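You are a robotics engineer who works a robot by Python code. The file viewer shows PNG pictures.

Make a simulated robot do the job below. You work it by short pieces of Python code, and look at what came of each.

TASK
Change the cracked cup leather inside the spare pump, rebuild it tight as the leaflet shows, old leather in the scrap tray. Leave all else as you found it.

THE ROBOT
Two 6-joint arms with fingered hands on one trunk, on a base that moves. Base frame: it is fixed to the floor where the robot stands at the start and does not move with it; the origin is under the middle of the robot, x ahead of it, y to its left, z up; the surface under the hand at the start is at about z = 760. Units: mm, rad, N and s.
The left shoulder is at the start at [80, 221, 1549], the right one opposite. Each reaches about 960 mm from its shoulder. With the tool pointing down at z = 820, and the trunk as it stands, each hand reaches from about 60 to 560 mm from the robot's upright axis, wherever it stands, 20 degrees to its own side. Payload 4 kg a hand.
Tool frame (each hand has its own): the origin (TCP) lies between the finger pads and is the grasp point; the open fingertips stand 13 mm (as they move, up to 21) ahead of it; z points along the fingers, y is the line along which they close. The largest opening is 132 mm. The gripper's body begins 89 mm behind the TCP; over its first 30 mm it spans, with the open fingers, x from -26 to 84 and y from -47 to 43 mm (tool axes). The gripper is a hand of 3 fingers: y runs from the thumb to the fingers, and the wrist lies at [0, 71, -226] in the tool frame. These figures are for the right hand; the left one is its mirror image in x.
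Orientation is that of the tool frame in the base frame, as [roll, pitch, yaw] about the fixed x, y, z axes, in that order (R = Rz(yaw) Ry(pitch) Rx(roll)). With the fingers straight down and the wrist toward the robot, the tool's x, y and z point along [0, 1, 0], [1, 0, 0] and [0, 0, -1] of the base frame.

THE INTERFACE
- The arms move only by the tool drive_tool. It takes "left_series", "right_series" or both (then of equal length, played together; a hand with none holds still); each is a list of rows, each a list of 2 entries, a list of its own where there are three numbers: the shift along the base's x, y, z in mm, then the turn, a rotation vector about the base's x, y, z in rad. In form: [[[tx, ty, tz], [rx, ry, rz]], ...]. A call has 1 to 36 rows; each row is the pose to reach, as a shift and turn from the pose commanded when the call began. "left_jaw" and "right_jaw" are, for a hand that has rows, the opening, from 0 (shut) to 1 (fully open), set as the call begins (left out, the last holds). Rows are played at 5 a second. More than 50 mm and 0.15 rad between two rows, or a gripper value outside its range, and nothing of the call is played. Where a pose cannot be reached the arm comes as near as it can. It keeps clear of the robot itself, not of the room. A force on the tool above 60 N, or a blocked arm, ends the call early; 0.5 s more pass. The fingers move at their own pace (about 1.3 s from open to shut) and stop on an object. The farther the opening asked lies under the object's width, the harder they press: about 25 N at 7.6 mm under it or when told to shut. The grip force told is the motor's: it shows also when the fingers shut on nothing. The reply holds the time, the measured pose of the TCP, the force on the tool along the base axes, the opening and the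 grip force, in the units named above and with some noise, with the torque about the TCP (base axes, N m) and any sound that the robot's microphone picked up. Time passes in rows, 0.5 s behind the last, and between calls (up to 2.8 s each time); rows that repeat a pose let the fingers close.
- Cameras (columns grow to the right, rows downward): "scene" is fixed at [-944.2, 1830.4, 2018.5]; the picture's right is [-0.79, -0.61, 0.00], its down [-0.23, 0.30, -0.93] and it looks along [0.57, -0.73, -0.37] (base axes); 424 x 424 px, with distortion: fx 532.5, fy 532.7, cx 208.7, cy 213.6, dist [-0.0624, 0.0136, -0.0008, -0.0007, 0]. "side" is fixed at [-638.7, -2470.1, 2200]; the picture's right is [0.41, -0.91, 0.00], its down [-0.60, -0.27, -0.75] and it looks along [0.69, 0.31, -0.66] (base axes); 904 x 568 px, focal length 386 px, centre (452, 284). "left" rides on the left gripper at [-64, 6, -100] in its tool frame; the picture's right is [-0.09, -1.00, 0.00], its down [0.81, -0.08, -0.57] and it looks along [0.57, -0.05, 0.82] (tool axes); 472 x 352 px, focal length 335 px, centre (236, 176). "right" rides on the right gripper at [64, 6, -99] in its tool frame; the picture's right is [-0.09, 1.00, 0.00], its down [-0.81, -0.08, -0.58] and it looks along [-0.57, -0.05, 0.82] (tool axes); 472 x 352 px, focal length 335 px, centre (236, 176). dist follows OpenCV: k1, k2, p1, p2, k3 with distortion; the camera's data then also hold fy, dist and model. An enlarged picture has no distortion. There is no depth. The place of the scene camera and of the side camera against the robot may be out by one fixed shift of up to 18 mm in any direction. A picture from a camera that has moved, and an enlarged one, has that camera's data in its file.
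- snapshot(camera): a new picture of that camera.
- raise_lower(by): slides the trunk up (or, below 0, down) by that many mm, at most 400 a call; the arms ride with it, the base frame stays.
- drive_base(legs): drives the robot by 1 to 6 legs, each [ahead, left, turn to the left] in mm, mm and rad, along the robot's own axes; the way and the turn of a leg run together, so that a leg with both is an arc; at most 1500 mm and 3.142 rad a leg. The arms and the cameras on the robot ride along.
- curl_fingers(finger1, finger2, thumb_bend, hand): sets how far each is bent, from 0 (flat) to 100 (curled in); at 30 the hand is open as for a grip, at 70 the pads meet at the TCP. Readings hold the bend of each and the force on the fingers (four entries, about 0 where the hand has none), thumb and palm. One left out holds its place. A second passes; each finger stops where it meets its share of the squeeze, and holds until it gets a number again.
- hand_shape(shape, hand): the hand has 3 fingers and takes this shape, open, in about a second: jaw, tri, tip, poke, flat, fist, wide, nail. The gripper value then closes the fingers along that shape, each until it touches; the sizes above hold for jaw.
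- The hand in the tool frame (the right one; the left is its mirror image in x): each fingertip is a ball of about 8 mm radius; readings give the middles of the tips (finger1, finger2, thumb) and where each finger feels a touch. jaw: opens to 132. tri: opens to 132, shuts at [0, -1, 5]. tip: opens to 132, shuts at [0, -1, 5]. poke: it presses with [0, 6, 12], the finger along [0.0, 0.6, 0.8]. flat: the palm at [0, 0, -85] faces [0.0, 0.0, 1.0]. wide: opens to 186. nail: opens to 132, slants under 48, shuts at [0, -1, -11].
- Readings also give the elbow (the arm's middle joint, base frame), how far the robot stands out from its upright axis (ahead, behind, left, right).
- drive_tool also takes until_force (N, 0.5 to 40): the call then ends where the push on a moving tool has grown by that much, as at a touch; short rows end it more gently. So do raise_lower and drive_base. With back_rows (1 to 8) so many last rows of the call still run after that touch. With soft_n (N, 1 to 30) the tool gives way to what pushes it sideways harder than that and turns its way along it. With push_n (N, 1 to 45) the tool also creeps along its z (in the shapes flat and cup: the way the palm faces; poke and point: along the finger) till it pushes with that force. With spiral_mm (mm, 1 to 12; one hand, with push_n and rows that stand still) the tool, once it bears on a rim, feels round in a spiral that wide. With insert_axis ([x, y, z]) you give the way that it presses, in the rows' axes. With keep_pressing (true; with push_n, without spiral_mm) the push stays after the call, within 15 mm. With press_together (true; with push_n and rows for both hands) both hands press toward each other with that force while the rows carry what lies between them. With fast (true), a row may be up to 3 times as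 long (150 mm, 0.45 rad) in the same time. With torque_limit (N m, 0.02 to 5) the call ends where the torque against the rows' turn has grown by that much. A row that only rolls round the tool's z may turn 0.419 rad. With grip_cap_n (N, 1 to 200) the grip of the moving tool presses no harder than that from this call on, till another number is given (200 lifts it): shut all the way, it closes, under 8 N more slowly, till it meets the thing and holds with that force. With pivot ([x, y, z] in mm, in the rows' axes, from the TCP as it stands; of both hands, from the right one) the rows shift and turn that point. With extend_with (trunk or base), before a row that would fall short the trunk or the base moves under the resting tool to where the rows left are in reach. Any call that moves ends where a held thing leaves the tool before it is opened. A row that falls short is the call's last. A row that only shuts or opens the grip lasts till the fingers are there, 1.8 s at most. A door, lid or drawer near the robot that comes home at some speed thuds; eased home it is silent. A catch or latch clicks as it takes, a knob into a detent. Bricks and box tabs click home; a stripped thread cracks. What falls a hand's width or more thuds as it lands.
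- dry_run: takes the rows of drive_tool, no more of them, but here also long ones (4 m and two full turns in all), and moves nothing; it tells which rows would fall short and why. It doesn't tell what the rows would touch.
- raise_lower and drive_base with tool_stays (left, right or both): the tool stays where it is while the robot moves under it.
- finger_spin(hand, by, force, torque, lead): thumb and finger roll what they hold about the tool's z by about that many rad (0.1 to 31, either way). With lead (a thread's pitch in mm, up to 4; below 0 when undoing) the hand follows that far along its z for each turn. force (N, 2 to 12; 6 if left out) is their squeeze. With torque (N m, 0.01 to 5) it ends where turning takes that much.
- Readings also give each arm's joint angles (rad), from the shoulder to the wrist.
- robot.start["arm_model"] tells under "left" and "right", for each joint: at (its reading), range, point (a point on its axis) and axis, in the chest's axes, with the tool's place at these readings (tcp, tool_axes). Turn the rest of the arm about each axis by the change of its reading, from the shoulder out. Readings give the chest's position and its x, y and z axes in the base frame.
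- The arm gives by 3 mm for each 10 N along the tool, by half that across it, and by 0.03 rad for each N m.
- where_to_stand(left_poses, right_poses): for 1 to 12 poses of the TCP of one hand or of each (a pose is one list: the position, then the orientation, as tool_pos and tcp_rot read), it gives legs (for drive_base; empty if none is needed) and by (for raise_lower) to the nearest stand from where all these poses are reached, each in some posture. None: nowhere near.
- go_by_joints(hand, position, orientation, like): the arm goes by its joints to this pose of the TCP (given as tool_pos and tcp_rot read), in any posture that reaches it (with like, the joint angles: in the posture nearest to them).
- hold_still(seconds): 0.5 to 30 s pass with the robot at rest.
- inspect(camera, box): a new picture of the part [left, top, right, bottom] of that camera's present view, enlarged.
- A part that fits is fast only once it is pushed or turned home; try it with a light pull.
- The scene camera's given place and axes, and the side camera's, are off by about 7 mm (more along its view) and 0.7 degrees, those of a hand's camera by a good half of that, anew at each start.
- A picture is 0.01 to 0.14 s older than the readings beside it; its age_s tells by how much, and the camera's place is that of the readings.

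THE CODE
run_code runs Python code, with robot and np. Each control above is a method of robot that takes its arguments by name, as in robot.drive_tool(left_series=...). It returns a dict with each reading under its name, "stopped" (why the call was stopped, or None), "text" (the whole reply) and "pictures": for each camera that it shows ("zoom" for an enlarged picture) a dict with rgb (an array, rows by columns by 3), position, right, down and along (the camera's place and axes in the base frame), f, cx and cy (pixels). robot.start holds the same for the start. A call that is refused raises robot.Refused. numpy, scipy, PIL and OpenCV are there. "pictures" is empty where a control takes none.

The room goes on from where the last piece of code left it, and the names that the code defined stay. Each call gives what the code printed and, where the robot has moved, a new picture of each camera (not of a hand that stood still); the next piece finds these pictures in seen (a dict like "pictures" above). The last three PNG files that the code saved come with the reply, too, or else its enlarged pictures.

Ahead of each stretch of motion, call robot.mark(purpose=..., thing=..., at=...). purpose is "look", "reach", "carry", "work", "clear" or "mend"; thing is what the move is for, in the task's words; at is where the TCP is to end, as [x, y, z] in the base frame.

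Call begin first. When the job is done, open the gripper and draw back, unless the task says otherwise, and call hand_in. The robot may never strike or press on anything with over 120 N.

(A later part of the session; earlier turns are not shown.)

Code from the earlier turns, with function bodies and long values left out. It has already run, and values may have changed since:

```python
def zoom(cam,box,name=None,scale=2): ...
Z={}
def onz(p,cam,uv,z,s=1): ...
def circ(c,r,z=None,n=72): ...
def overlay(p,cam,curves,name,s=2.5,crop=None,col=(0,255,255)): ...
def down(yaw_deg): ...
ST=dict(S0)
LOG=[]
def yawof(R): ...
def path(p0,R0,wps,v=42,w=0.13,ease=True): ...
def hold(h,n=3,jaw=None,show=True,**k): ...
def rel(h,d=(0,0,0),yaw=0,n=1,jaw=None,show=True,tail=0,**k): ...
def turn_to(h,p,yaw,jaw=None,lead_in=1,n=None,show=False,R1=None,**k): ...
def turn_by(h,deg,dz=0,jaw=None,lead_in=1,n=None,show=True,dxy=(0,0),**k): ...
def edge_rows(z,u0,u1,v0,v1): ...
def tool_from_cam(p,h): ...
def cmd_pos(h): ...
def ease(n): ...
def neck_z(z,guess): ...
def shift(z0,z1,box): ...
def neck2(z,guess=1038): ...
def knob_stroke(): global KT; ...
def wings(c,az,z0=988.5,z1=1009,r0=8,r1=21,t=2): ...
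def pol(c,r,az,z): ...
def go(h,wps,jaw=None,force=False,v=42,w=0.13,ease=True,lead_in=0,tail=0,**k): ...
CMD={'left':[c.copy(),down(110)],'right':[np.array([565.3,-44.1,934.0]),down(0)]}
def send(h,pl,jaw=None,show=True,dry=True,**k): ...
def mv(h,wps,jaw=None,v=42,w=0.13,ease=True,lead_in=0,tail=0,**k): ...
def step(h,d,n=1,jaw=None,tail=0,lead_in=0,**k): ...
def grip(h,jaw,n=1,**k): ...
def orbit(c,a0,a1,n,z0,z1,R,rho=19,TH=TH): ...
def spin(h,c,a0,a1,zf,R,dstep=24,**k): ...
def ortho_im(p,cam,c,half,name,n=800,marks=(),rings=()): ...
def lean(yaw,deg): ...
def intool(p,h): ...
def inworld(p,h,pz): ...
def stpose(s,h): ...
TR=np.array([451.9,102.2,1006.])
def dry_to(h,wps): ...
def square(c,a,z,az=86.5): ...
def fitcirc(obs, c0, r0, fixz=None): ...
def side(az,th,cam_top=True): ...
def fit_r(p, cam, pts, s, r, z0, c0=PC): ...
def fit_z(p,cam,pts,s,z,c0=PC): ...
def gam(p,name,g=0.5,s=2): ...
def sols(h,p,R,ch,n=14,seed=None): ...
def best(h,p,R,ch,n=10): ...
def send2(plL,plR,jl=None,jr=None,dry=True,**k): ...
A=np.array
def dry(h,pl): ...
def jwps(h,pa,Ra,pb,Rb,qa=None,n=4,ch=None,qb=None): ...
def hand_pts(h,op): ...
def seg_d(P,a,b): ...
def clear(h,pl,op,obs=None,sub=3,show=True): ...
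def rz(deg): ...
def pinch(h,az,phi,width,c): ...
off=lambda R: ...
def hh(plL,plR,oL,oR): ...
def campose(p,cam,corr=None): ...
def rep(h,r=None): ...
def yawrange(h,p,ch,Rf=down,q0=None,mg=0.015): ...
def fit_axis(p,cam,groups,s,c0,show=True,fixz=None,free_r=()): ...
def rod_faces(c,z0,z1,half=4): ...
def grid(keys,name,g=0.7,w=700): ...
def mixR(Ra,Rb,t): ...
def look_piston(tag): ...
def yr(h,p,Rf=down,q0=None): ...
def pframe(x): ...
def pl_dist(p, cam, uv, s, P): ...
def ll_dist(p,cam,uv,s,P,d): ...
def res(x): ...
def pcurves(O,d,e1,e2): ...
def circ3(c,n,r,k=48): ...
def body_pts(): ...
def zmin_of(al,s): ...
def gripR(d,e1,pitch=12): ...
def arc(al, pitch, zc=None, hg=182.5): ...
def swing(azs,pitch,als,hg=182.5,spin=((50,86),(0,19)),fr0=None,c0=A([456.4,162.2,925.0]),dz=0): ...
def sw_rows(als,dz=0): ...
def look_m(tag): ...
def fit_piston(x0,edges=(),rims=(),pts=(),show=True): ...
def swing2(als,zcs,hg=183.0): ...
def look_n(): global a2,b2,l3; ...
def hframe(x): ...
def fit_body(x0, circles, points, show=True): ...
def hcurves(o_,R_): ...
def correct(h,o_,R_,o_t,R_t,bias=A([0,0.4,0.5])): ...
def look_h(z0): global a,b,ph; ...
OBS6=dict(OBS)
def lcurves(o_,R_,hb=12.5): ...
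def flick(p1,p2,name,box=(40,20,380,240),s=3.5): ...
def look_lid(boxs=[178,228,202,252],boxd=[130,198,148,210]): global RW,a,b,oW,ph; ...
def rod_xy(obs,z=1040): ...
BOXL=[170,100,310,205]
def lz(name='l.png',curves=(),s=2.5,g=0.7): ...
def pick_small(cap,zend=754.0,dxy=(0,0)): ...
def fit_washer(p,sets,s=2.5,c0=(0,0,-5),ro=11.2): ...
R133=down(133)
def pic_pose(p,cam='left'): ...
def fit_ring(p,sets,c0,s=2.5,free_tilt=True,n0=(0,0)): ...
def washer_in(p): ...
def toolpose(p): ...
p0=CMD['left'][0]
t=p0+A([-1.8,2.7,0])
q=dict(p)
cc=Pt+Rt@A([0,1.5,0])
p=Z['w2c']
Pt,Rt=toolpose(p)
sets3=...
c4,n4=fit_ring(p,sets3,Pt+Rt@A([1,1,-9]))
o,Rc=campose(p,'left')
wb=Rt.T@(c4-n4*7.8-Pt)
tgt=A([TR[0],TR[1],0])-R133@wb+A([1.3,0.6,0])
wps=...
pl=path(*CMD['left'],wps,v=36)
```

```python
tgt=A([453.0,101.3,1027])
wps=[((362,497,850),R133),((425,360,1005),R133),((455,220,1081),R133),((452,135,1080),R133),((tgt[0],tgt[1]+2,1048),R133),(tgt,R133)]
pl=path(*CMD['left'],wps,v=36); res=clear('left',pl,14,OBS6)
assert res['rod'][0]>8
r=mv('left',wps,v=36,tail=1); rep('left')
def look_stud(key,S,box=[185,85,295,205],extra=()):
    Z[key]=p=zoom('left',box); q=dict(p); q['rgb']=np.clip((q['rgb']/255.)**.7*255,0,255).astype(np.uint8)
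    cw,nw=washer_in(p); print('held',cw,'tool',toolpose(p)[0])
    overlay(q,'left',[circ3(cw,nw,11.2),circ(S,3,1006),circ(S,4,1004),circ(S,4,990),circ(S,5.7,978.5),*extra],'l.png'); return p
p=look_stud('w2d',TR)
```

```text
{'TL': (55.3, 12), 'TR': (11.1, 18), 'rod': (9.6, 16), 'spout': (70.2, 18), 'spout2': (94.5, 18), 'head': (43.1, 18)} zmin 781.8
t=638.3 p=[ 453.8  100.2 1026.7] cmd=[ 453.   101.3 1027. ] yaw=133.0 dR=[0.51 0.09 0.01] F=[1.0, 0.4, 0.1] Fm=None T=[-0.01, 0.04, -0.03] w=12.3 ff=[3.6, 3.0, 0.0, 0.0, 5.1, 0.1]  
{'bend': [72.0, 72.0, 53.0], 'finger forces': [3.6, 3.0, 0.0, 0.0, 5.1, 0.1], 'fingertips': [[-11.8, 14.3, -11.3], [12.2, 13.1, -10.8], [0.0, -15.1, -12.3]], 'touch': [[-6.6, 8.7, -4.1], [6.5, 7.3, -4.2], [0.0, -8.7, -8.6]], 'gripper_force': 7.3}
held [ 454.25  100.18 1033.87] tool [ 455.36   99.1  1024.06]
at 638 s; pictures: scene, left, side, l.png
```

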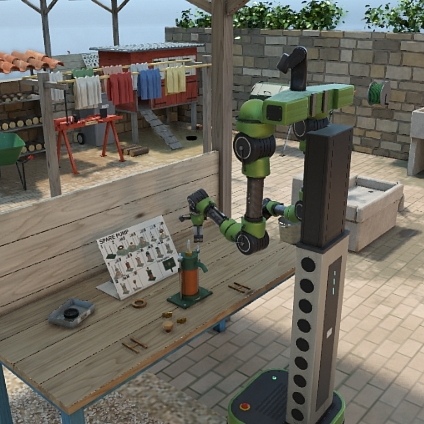

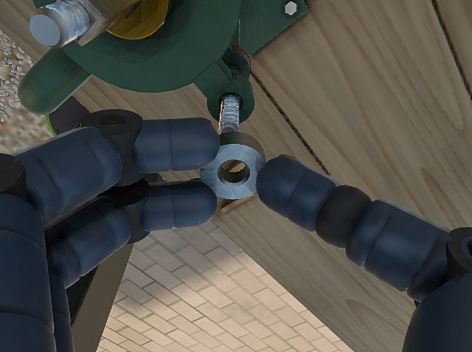

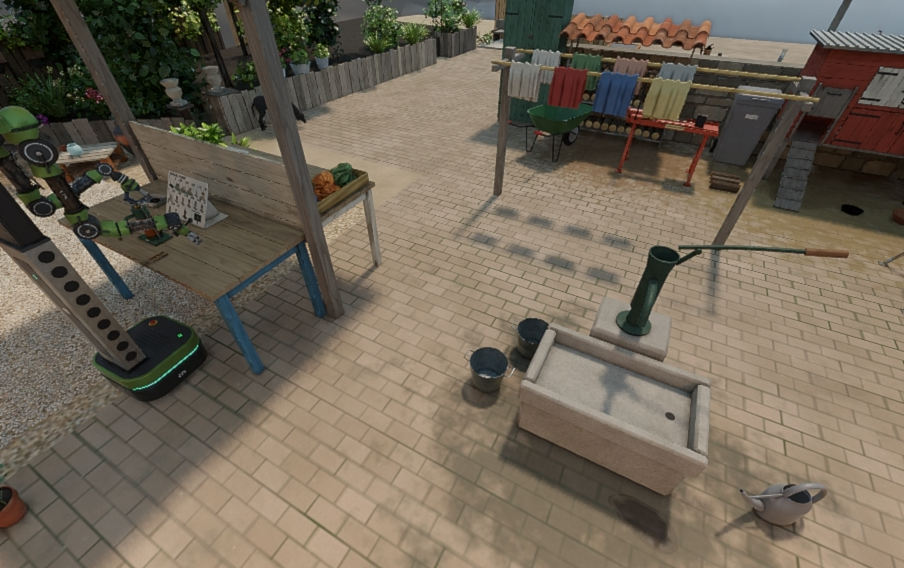

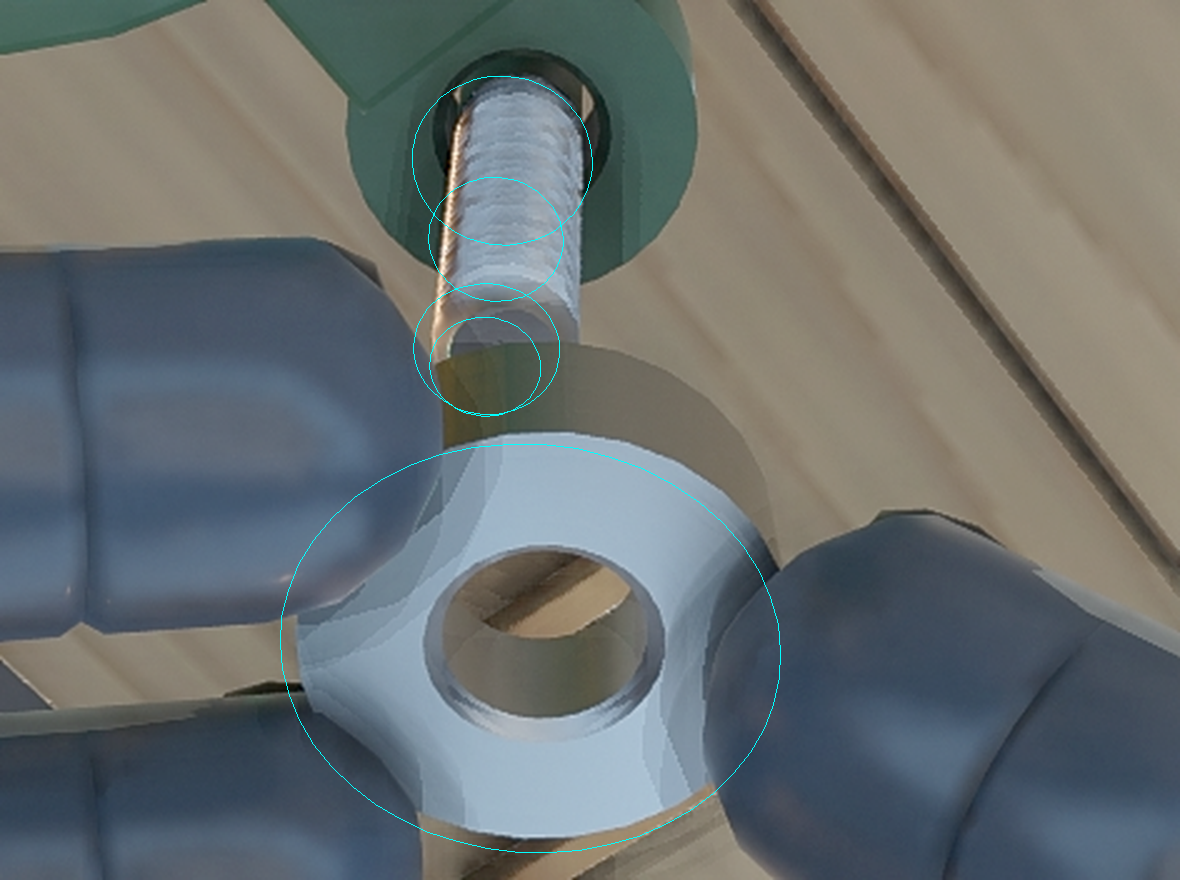

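```python
sets4={(11.2,0):[(445,448),(500,434),(560,432),(620,443),(690,475),(740,520),(778,570),(298,620),(298,665),(312,712),(420,814),(490,835),(560,837),(630,825),(710,786)],
(4.7,0.8):[(442,635),(460,585),(500,558),(545,551),(600,565),(640,600),(647,640),(630,685),(590,710),(540,717),(490,705),(455,675)],
(4.7,7.3):[(485,625),(520,636),(555,638),(590,630),(625,603)],
(11.2,7.8):[(440,362),(500,345),(570,342),(630,352),(700,390),(750,445),(772,510)]}
c5,n5=fit_ring(p,sets4,washer_in(p)[0]); o,Rc=campose(p,'left'); WC=(Rc.T@(c5-o),Rc.T@n5); wbot=c5-n5*7.8
st=onz(p,'left',(506,357),1006,2.5); ear=onz(p,'left',(521,130),978.5,2.5); print(wbot,st,ear, (st+ear)/2-wbot)
```

```text
rms 2.12 c [ 454.75   99.85 1032.92] n [-0.   -0.03  1.  ] tilt 1.6
[ 454.75  100.07 1025.12] [ 453.17  101.92 1006.  ] [454.24 103.02 978.5 ] [ -1.05   2.41 -32.87]
at 638 s; pictures: none, as the robot has not moved
```

```python
p0,R0=CMD['left']; p1=p0+A([-1.05,2.3,0])
zs=[1020,1013,1009,1006,1003,1000,996,992,988,984,981,978,976]
r=send('left',[(A([p1[0],p1[1],z]),R0) for z in zs],until_force=3.0); rep('left')
Z['w2e']=zoom('left',[175,105,305,215]); gam(Z['w2e'],'l.png',0.7,2)
```

```text
t=641.5 p=[453.4 103.1 983.3] cmd=[451.83 103.56 982.37] yaw=133.0 dR=[ 0.55 -0.04  0.01] F=[1.0, -1.8, 0.3] Fm=None T=[-0.01, -0.02, 0.0] w=9.5 ff=[0.1, 0.0, 0.0, 0.0, 1.4, 0.1] STOP stopped in row 13 (left hand): the force on the tool changed by as muc 
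{'bend': [74.0, 74.0, 55.0], 'finger forces': [0.1, 0.0, 0.0, 0.0, 1.4, 0.1], 'fingertips': [[-11.8, 11.3, -13.4], [11.5, 11.2, -13.2], [0.0, -10.6, -13.9]], 'touch': [None, None, [2.0, -5.6, -7.9]], 'gripper_force': 6.5}
at 642 s; pictures: scene, left, side, l.png
```

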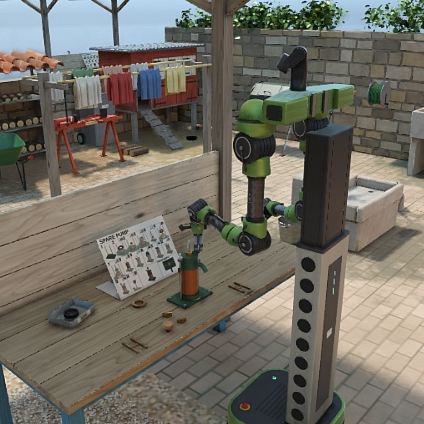

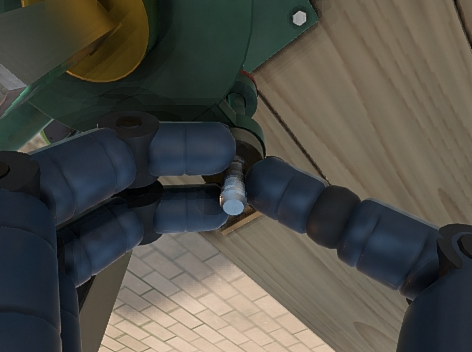

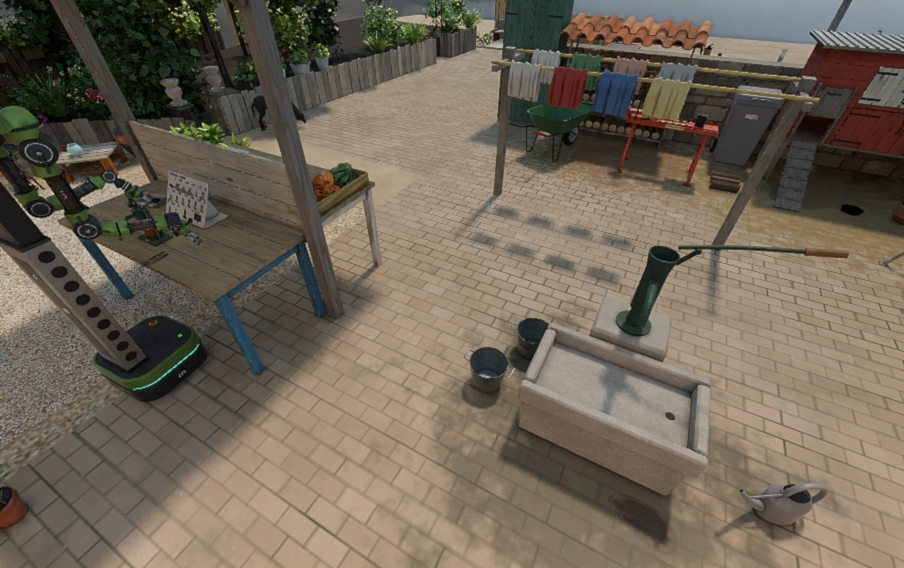

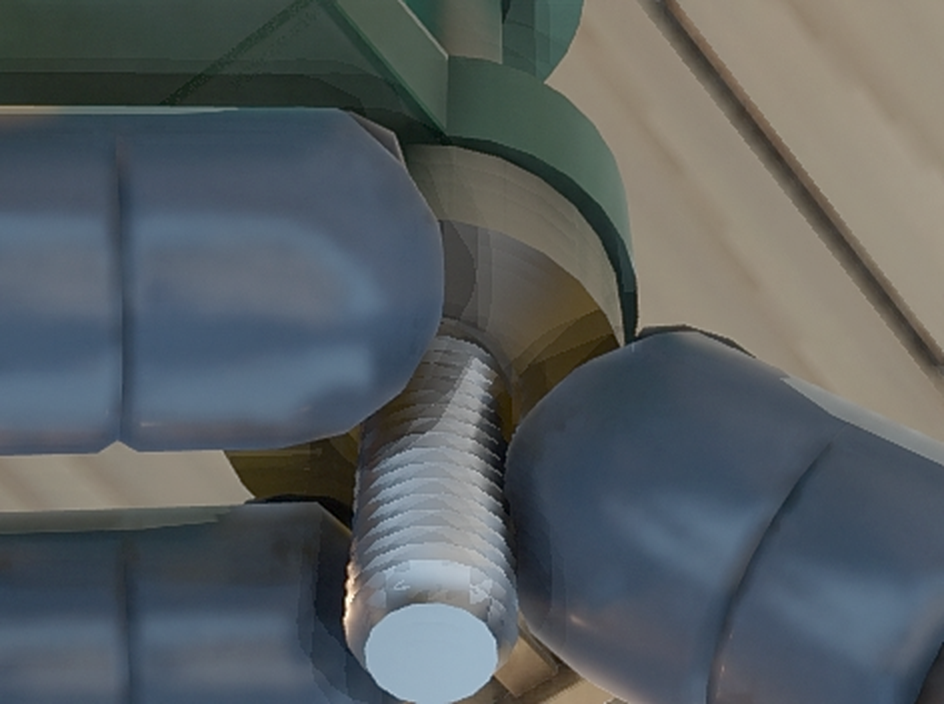

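```python
z=zoom('scene',[92,212,182,302]); gam(z,'a.png',0.9,3)
print([k for k in Z][:200])
```

```text
['sc_pump', 'si_pump', 'l0', 'r0', 'sc_all', 'si_all', 'sc_leaf', 'si_lea', 'si_H2', 'sc_H1', 'l1', 'sc_l2', 'sc_h1', 'l1a', 'l1b', 'l1c', 'k0', 'lk0', 'k1', 'lk1', 'lk2', 'lk3', 'k2', 'k3', 'k4', 'k5', 'k6', 'lk6', 'lk7', 'k7', 'n0', 'lk2full', 'n1', 'ln1', 'n1s', 'ln2', 'n2', 'ln3', 'n3', 'n4', 'n5', 'n6', 'ln6', 'ln7', 'n7', 'ln8', 'ln9', 'n9', 'ln10', 'n10', 'n11', 'n12', 'ln11', 'ln12', 'ln13', 'ln14', 'ln15', 'n15', 'ln16', 'n16', 'ln17', 'n17', 'ln18', 'ln19', 'n19', 'ln20', 'ln21', 'ln22', 'ln23', 'ln24', 'n24', 'ln25', 'ln26', 'ln27', 'ln28', 'ln29', 'ln30', 'n30', 'ln31', 'ln32', 'ln33', 'll1', 'sl1', 'll2', 'll3', 'sl3', 'sl4', 'll4', 'll5', 'll6', 'sl6', 'sl7', 'in0', 'll7', 'sl8', 'lid_s', 'lid_h', 'bore', 'lp1', 'sp1', 'lp1z', 'lp2', 'lp3', 'lp4', 'sp4', 'sp4b', 'lp5', 'lp6', 'lp7', 'sp7', 'sp7s', 'lp8', 'lp9z', 'lp9', 'lp10', 'rh1', 'sh1', 'dh1', 'rh1z', 'lh1', 'rh2', 'sh2', 'dh2', 'rh3', 'sh3', 'dh3', 'rh4', 'sh4', 'dh4', 'rh5', 'dh5', 'rh6', 'dh6', 'nl_s', 'nl_d', 'lq1', 'rh7', 'sq1', 'dq1', 'lq2', 'lq3', 'lq4', 'sq4', 'dq4', 'lq5', 'sq5', 'dq5', 'sq6', 'dq6', 'lq6', 'sq7', 'dq7', 'lq7', 'sq7t', 'dq7t', 'rf1', 'sf1', 'df1', 'rf1z', 'rf2', 'sf2', 'df2', 'rf2z', 'rf3z', 'sf3', 'rf4z', 'sf4', 'sf4t', 'df4t', 'df4', 'rf5z', 'sf5', 'df5', 'sf5t', 'df5t', 'rf6z', 'sf6', 'df6', 'df6t', 'sf6t', 'lr1', 'sr1t', 'dr1t', 'rf7z', 'sf7', 'rf8', 'sf8', 'df8', 'rf9z', 'sf9', 'lo1', 'lo1z', 'so1', 'do1', 'rn0', 'lo2', 'lo3', 'so3', 'do3', 'lo4']
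at 642 s; pictures: a.png
```

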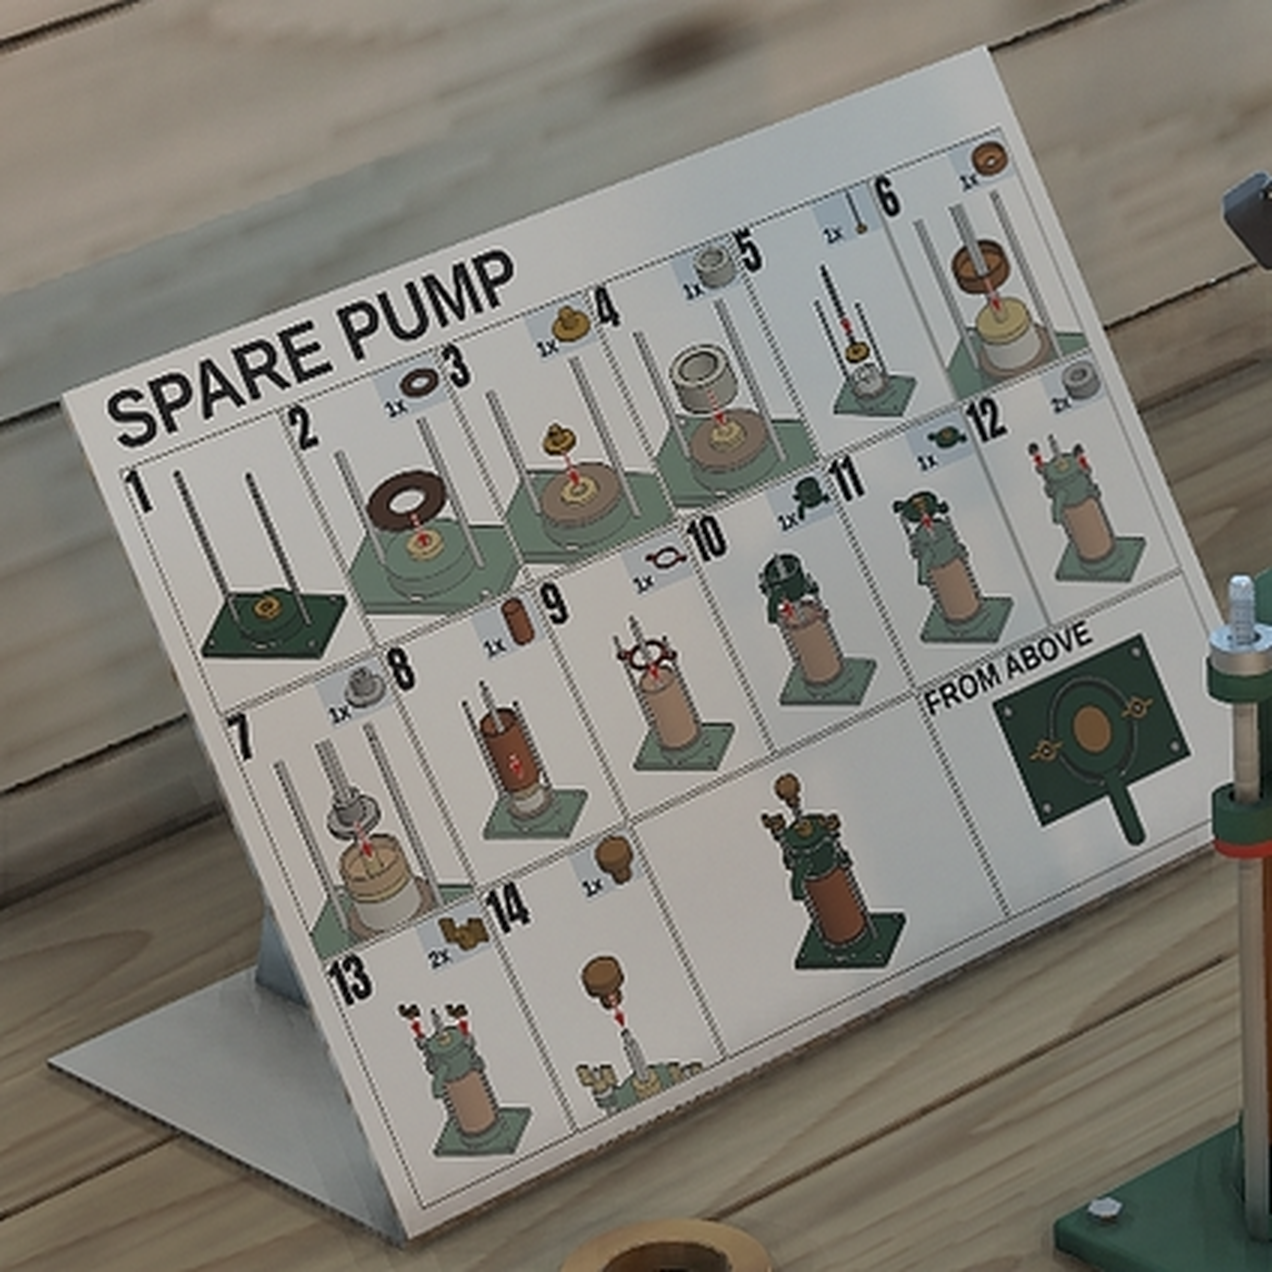

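```python
grid(['ln17','ln18','ln19','ln20','ln21','ln22'],'g.png')
for k in ['ln17','ln18','ln19','ln20','ln21','ln22','ln23','ln24','ln25']: print(k,toolpose(Z[k])[0],yawof(toolpose(Z[k])[1]))
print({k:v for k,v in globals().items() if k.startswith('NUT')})
for i,l in enumerate(LOG[:100]):
    if 'left_tool_pos' in l and i>=55: print(i,l['t'],l['left_tool_pos'],l['left_grip_width'],l['left_finger forces'][:5],l['left_contact_force'])
```

```text
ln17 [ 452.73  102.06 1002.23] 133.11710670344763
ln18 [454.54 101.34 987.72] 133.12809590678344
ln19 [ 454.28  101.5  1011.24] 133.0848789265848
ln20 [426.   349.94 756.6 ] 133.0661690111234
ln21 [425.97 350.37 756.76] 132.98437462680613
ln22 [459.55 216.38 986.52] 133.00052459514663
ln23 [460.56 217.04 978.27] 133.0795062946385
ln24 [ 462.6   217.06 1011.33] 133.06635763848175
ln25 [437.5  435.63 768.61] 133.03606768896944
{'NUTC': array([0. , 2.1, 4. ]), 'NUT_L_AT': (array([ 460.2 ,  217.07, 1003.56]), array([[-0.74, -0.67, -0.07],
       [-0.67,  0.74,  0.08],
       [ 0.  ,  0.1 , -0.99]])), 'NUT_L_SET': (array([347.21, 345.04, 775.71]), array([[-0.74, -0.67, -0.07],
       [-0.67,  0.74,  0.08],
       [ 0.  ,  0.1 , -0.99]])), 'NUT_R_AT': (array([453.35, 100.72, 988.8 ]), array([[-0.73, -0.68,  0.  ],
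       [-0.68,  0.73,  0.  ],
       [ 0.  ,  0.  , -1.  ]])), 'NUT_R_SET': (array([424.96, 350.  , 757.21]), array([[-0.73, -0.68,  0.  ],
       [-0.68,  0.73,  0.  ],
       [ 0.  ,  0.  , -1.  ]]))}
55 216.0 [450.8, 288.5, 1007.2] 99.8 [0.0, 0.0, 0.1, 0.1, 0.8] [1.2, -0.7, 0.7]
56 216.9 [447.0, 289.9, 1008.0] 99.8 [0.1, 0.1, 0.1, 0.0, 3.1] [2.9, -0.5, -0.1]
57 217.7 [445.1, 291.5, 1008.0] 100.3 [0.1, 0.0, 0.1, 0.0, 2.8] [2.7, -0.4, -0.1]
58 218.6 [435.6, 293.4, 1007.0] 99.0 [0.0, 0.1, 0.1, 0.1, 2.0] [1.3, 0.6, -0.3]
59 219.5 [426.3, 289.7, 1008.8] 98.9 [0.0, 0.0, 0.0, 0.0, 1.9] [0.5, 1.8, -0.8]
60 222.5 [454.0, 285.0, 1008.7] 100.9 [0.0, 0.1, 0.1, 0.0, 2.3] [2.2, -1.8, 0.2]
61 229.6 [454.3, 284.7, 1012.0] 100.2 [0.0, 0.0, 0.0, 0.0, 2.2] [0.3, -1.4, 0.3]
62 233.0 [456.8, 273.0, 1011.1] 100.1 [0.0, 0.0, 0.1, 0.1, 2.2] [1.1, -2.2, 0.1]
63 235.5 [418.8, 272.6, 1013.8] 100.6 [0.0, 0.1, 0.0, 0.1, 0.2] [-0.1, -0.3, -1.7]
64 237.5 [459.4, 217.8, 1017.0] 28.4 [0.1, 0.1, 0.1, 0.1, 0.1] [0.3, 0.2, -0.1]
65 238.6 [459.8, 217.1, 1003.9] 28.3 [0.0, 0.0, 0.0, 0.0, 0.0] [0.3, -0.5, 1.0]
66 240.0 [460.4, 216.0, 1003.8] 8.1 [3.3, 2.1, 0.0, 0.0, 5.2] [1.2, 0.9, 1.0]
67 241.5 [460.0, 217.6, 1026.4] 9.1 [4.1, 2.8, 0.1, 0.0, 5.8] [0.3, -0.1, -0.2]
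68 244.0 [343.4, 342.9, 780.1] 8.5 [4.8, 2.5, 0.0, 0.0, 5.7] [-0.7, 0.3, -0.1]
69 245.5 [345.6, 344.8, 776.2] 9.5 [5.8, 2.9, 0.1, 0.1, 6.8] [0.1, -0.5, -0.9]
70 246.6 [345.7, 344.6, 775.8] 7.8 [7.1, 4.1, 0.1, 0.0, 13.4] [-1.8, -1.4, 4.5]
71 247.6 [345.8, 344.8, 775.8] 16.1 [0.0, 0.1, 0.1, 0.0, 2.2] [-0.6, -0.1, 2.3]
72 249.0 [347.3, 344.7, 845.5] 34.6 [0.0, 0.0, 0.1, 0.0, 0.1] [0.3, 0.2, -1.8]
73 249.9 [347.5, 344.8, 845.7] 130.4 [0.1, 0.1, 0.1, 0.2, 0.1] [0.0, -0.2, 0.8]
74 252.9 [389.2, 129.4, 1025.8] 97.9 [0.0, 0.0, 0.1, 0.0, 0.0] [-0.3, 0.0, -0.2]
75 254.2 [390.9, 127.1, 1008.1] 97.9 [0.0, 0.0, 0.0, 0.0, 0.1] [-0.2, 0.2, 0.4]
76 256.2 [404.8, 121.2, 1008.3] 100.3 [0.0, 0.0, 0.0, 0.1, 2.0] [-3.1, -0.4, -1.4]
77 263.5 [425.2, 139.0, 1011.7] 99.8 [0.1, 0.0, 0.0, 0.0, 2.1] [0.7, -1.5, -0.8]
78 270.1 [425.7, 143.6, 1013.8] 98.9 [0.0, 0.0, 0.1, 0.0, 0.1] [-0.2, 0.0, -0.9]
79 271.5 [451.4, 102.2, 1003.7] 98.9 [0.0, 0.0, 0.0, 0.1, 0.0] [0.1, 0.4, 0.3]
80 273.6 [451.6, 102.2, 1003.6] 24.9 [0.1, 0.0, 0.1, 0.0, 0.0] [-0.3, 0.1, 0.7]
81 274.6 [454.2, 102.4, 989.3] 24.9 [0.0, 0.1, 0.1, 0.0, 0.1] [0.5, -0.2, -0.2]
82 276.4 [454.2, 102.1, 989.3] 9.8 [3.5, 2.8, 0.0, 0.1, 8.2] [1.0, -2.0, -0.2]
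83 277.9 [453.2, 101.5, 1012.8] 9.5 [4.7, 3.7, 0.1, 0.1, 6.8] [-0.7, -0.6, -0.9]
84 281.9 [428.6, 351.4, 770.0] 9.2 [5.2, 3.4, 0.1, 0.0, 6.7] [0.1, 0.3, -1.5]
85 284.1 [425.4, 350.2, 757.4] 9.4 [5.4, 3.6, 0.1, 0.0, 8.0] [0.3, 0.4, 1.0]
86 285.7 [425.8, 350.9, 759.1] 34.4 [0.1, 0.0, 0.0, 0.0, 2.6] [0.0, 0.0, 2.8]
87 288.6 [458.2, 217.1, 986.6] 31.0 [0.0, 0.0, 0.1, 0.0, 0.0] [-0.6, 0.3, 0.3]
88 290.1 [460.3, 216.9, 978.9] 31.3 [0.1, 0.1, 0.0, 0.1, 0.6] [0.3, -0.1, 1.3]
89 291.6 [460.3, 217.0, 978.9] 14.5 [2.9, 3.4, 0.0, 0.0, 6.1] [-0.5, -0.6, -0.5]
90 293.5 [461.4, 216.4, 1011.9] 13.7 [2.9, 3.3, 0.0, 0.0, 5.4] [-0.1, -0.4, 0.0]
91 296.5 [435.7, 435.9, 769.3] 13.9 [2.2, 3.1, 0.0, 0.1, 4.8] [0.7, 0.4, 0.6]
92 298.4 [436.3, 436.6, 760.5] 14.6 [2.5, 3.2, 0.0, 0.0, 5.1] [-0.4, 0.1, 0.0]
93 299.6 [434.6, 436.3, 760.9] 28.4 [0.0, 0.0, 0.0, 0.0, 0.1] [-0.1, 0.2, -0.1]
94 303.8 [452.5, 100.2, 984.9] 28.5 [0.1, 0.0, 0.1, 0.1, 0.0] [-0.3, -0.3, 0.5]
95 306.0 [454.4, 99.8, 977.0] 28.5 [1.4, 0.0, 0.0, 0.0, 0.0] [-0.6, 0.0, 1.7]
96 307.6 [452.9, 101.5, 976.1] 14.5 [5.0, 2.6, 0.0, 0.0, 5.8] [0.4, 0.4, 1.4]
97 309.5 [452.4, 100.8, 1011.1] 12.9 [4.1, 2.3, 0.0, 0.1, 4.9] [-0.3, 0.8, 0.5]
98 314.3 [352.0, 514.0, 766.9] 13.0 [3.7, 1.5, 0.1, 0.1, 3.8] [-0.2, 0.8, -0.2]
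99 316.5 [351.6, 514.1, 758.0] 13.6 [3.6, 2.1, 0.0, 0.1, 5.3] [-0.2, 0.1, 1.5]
at 642 s; pictures: g.png
```

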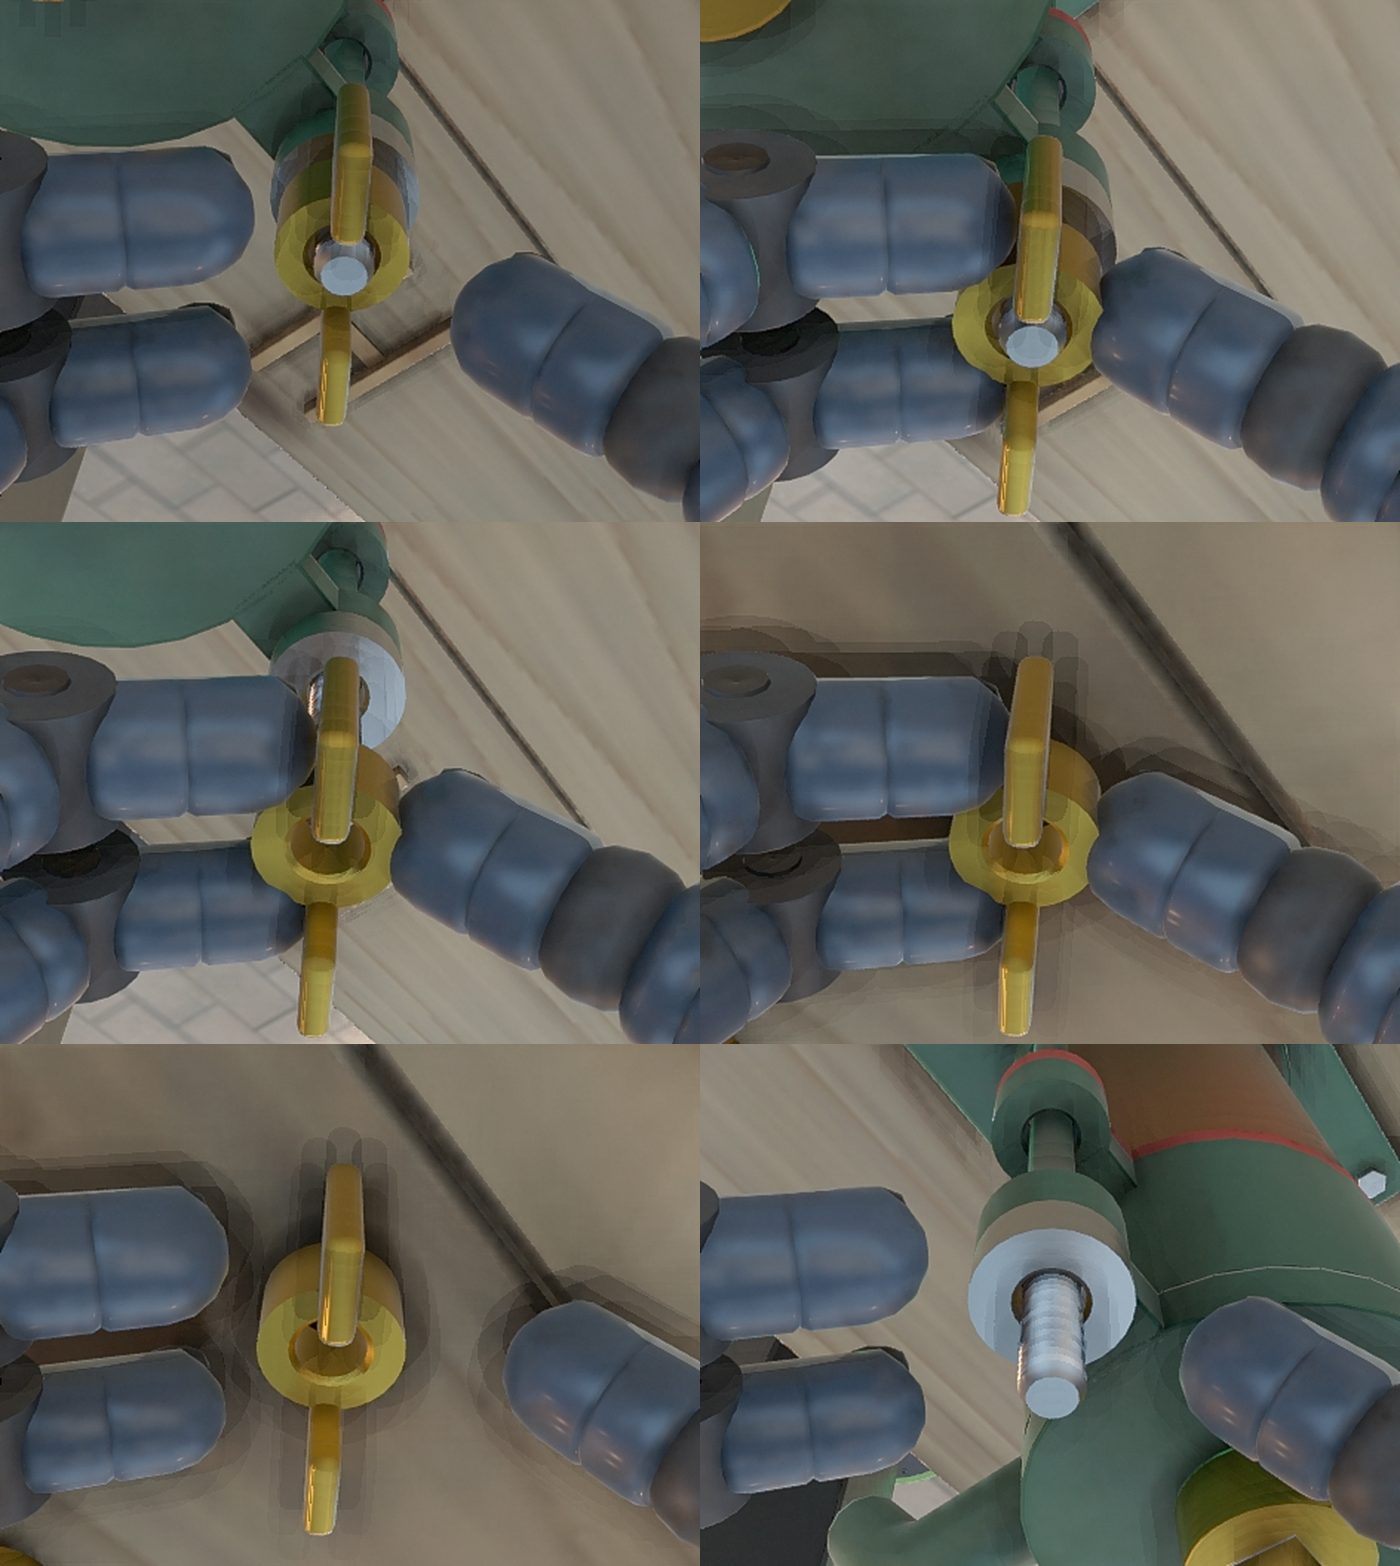

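```python
robot.mark(purpose='clear',thing='second washer',at=[452,104,1030])
r=grip('left',27,n=2)
assert ST['left_grip_width']>22 and max(ST['left_finger forces'])<1.0, 'not released'
Z['w2f']=zoom('left',[175,105,305,215])
NL=A([346.4,348.6,0.]); t=NL-R133@A([0,2.1,0]); t[2]=792
robot.mark(purpose='reach',thing='left wing nut',at=[t[0],t[1],757])
p0=CMD['left'][0]
wps=[((p0[0],p0[1],1030),R133),((452,125,1078),R133),((455,215,1080),R133),((440,310,1010),R133),((375,345,870),R133),(t,R133)]
pl=path(*CMD['left'],wps,v=40); print(len(pl),dry('left',pl)); res=clear('left',pl,27,OBS6)
gam(Z['w2f'],'a.png',0.7,2)
assert res['rod'][0]>3
r=mv('left',wps,v=40,tail=1)
Z['na']=p=zoom('left',[170,60,310,200]); q=dict(p); q['rgb']=np.clip((q['rgb']/255.)**.6*255,0,255).astype(np.uint8)
overlay(q,'left',[circ(NL,9,769.3),circ(NL,9,759.3)]+wings(NL,43,762.3,781.3,8,20.5),'l.png')
```

```text
t=643.5 p=[451.8 103.6 982.9] cmd=[451.83 103.56 982.37] yaw=133.0 dR=[ 0.55 -0.04  0.01] F=[0.0, 0.7, -0.2] Fm=[0.8, -0.96, 0.64] T=[0.01, 0.01, -0.01] w=27.4 ff=[0.0, 0.0, 0.0, 0.0, 0.0, 0.0]  
16 ok
{'TL': (45.0, 7), 'TR': (7.0, 1), 'rod': (6.8, 3), 'spout': (39.6, 0), 'spout2': (64.3, 0), 'head': (10.2, 0)} zmin 776.0
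t=647.1 p=[347.6 346.7 791.6] cmd=[347.83 347.06 792.  ] yaw=133.0 dR=[ 0.55 -0.04  0.01] F=[0.7, -0.1, 0.0] Fm=None T=[-0.01, -0.04, -0.02] w=27.5 ff=[0.0, 0.0, 0.0, 0.0, 0.0, 0.0]
at 647 s; pictures: scene, left, side, a.png, l.png
```

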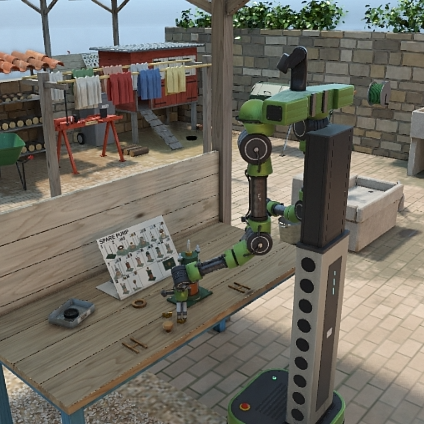

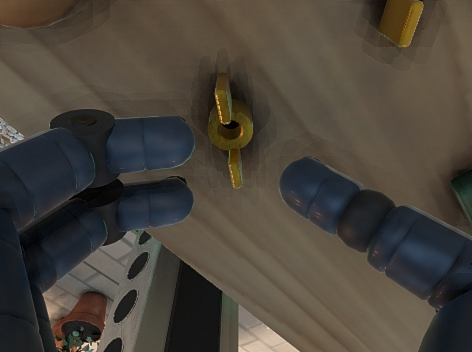

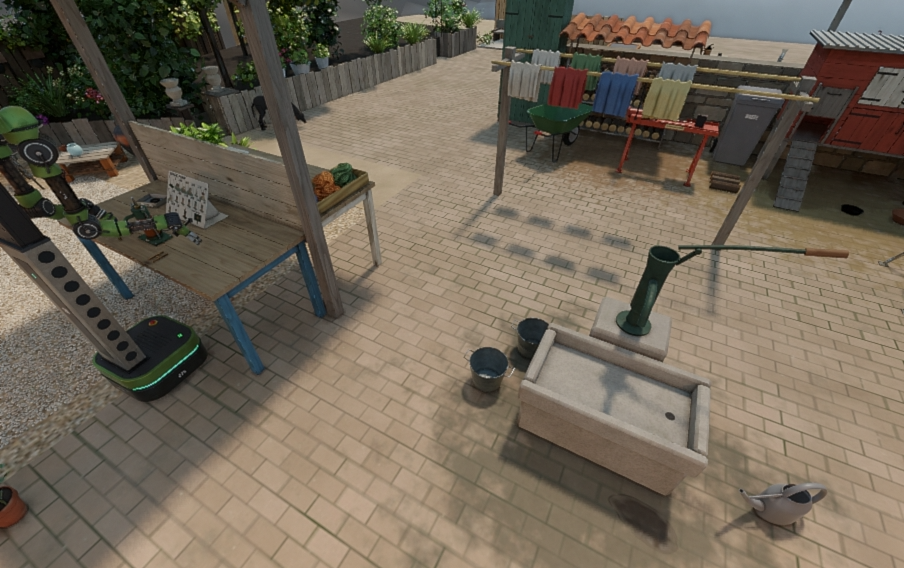

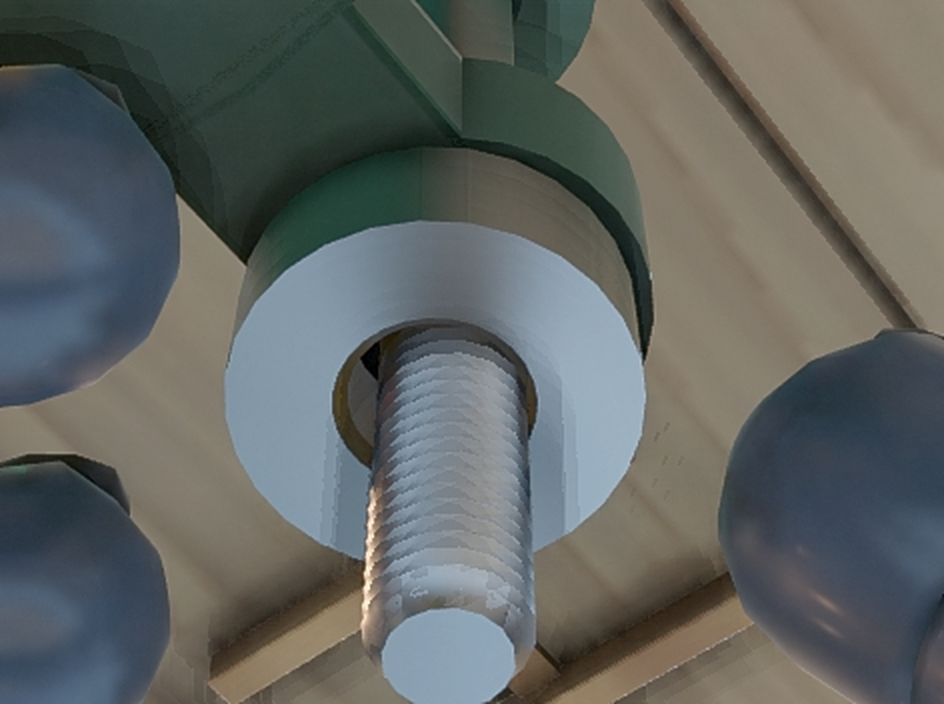

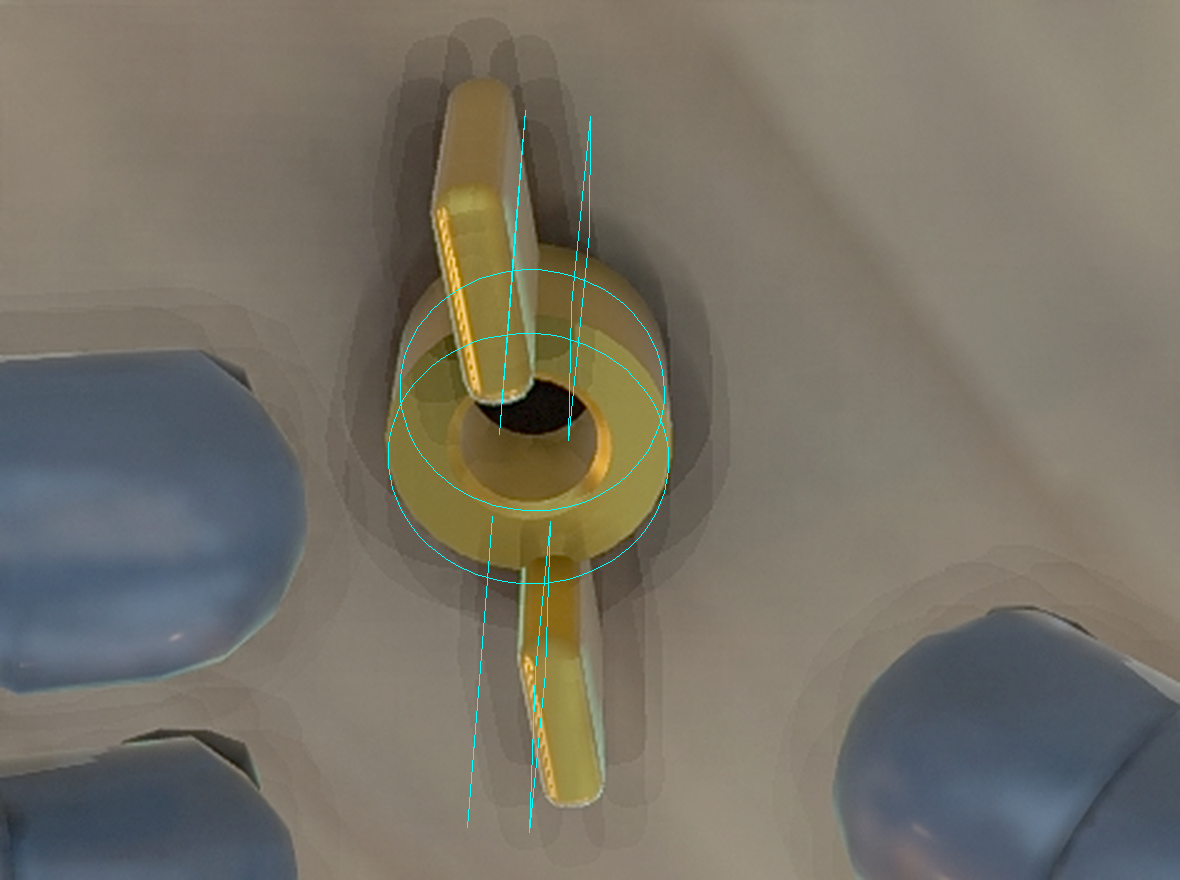

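```python
a=onz(p,'left',(470,197),781.3,2.5); b=onz(p,'left',(574,800),781.3,2.5); az=np.degrees(np.arctan2(*(a-b)[[1,0]])); print(a,b,az,np.linalg.norm(a-b))
c6,_=fit_ring(p,{(9,0):[(386,440),(672,450),(400,495),(440,545),(490,567),(620,545),(655,505),(600,328)],(9,10):[(545,244),(600,262),(645,305),(410,300)]},onz(p,'left',(529,443),769.3,2.5),free_tilt=False)
Pt,Rt=toolpose(p); print(Pt,Rt.T@(c6-Pt),onz(p,'left',(529,443),769.3,2.5))
# reference: nut R as it was held
pr=Z['ln19']; print(pr['rgb'].shape); Pr,Rr=toolpose(pr)
s19=700/472
cr,nr=fit_ring(pr,{(9,0):[(252,835-522),(258,865-522),(300,903-522),(350,905-522),(385,880-522),(400,830-522),(385,800-522),(275,792-522)]},Pr+Rr@A([0,2,-12]),s=s19,free_tilt=False); print(Rr.T@(cr-Pr))
```

```text
[359.31 366.89 781.3 ] [336.7  333.17 781.3 ] 56.14692366243342 40.60366523157352
rms 2.48 c [348.66 351.02 773.19] n [0. 0. 1.] tilt 0.0
[348.95 347.14 789.76] [-2.32  2.98 16.59] [347.41 349.65 769.3 ]
(352, 472, 3)
rms 2.53 c [ 453.67  105.39 1029.02] n [0. 0. 1.] tilt 0.0
[ -2.23   3.07 -17.81]
at 647 s; pictures: none, as the robot has not moved
```

```python
R146=down(146); p0=CMD['left'][0]; t=p0+R133@A([-0.6,2.9,0])-R146@A([-0.3,2.8,0])
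r=mv('left',[((t[0],t[1],782),R146),((t[0],t[1],765),R146)],v=12,tail=1)
Z['nb']=p=zoom('left',BOXL); q=dict(p); q['rgb']=np.clip((q['rgb']/255.)**.6*255,0,255).astype(np.uint8)
Pt,Rt=toolpose(p); cc=Pt+Rt@A([-0.3,2.8,0]); print(Pt)
overlay(q,'left',[circ(cc,9.3,769.3),circ(cc,9.3,759.3)]+wings(cc,56,762.3,781.3,8,20.5),'l.png')
```

```text
t=648.7 p=[346.9 349.1 767. ] cmd=[348.45 347.78 765.  ] yaw=145.8 dR=[ 0.61  0.18 -0.16] F=[0.4, -0.5, 0.4] Fm=None T=[-0.03, 0.0, -0.03] w=27.5 ff=[0.0, 0.0, 0.1, 0.0, 0.0, 0.0]  
[347.73 348.13 764.47]
at 649 s; pictures: scene, left, side, l.png
```

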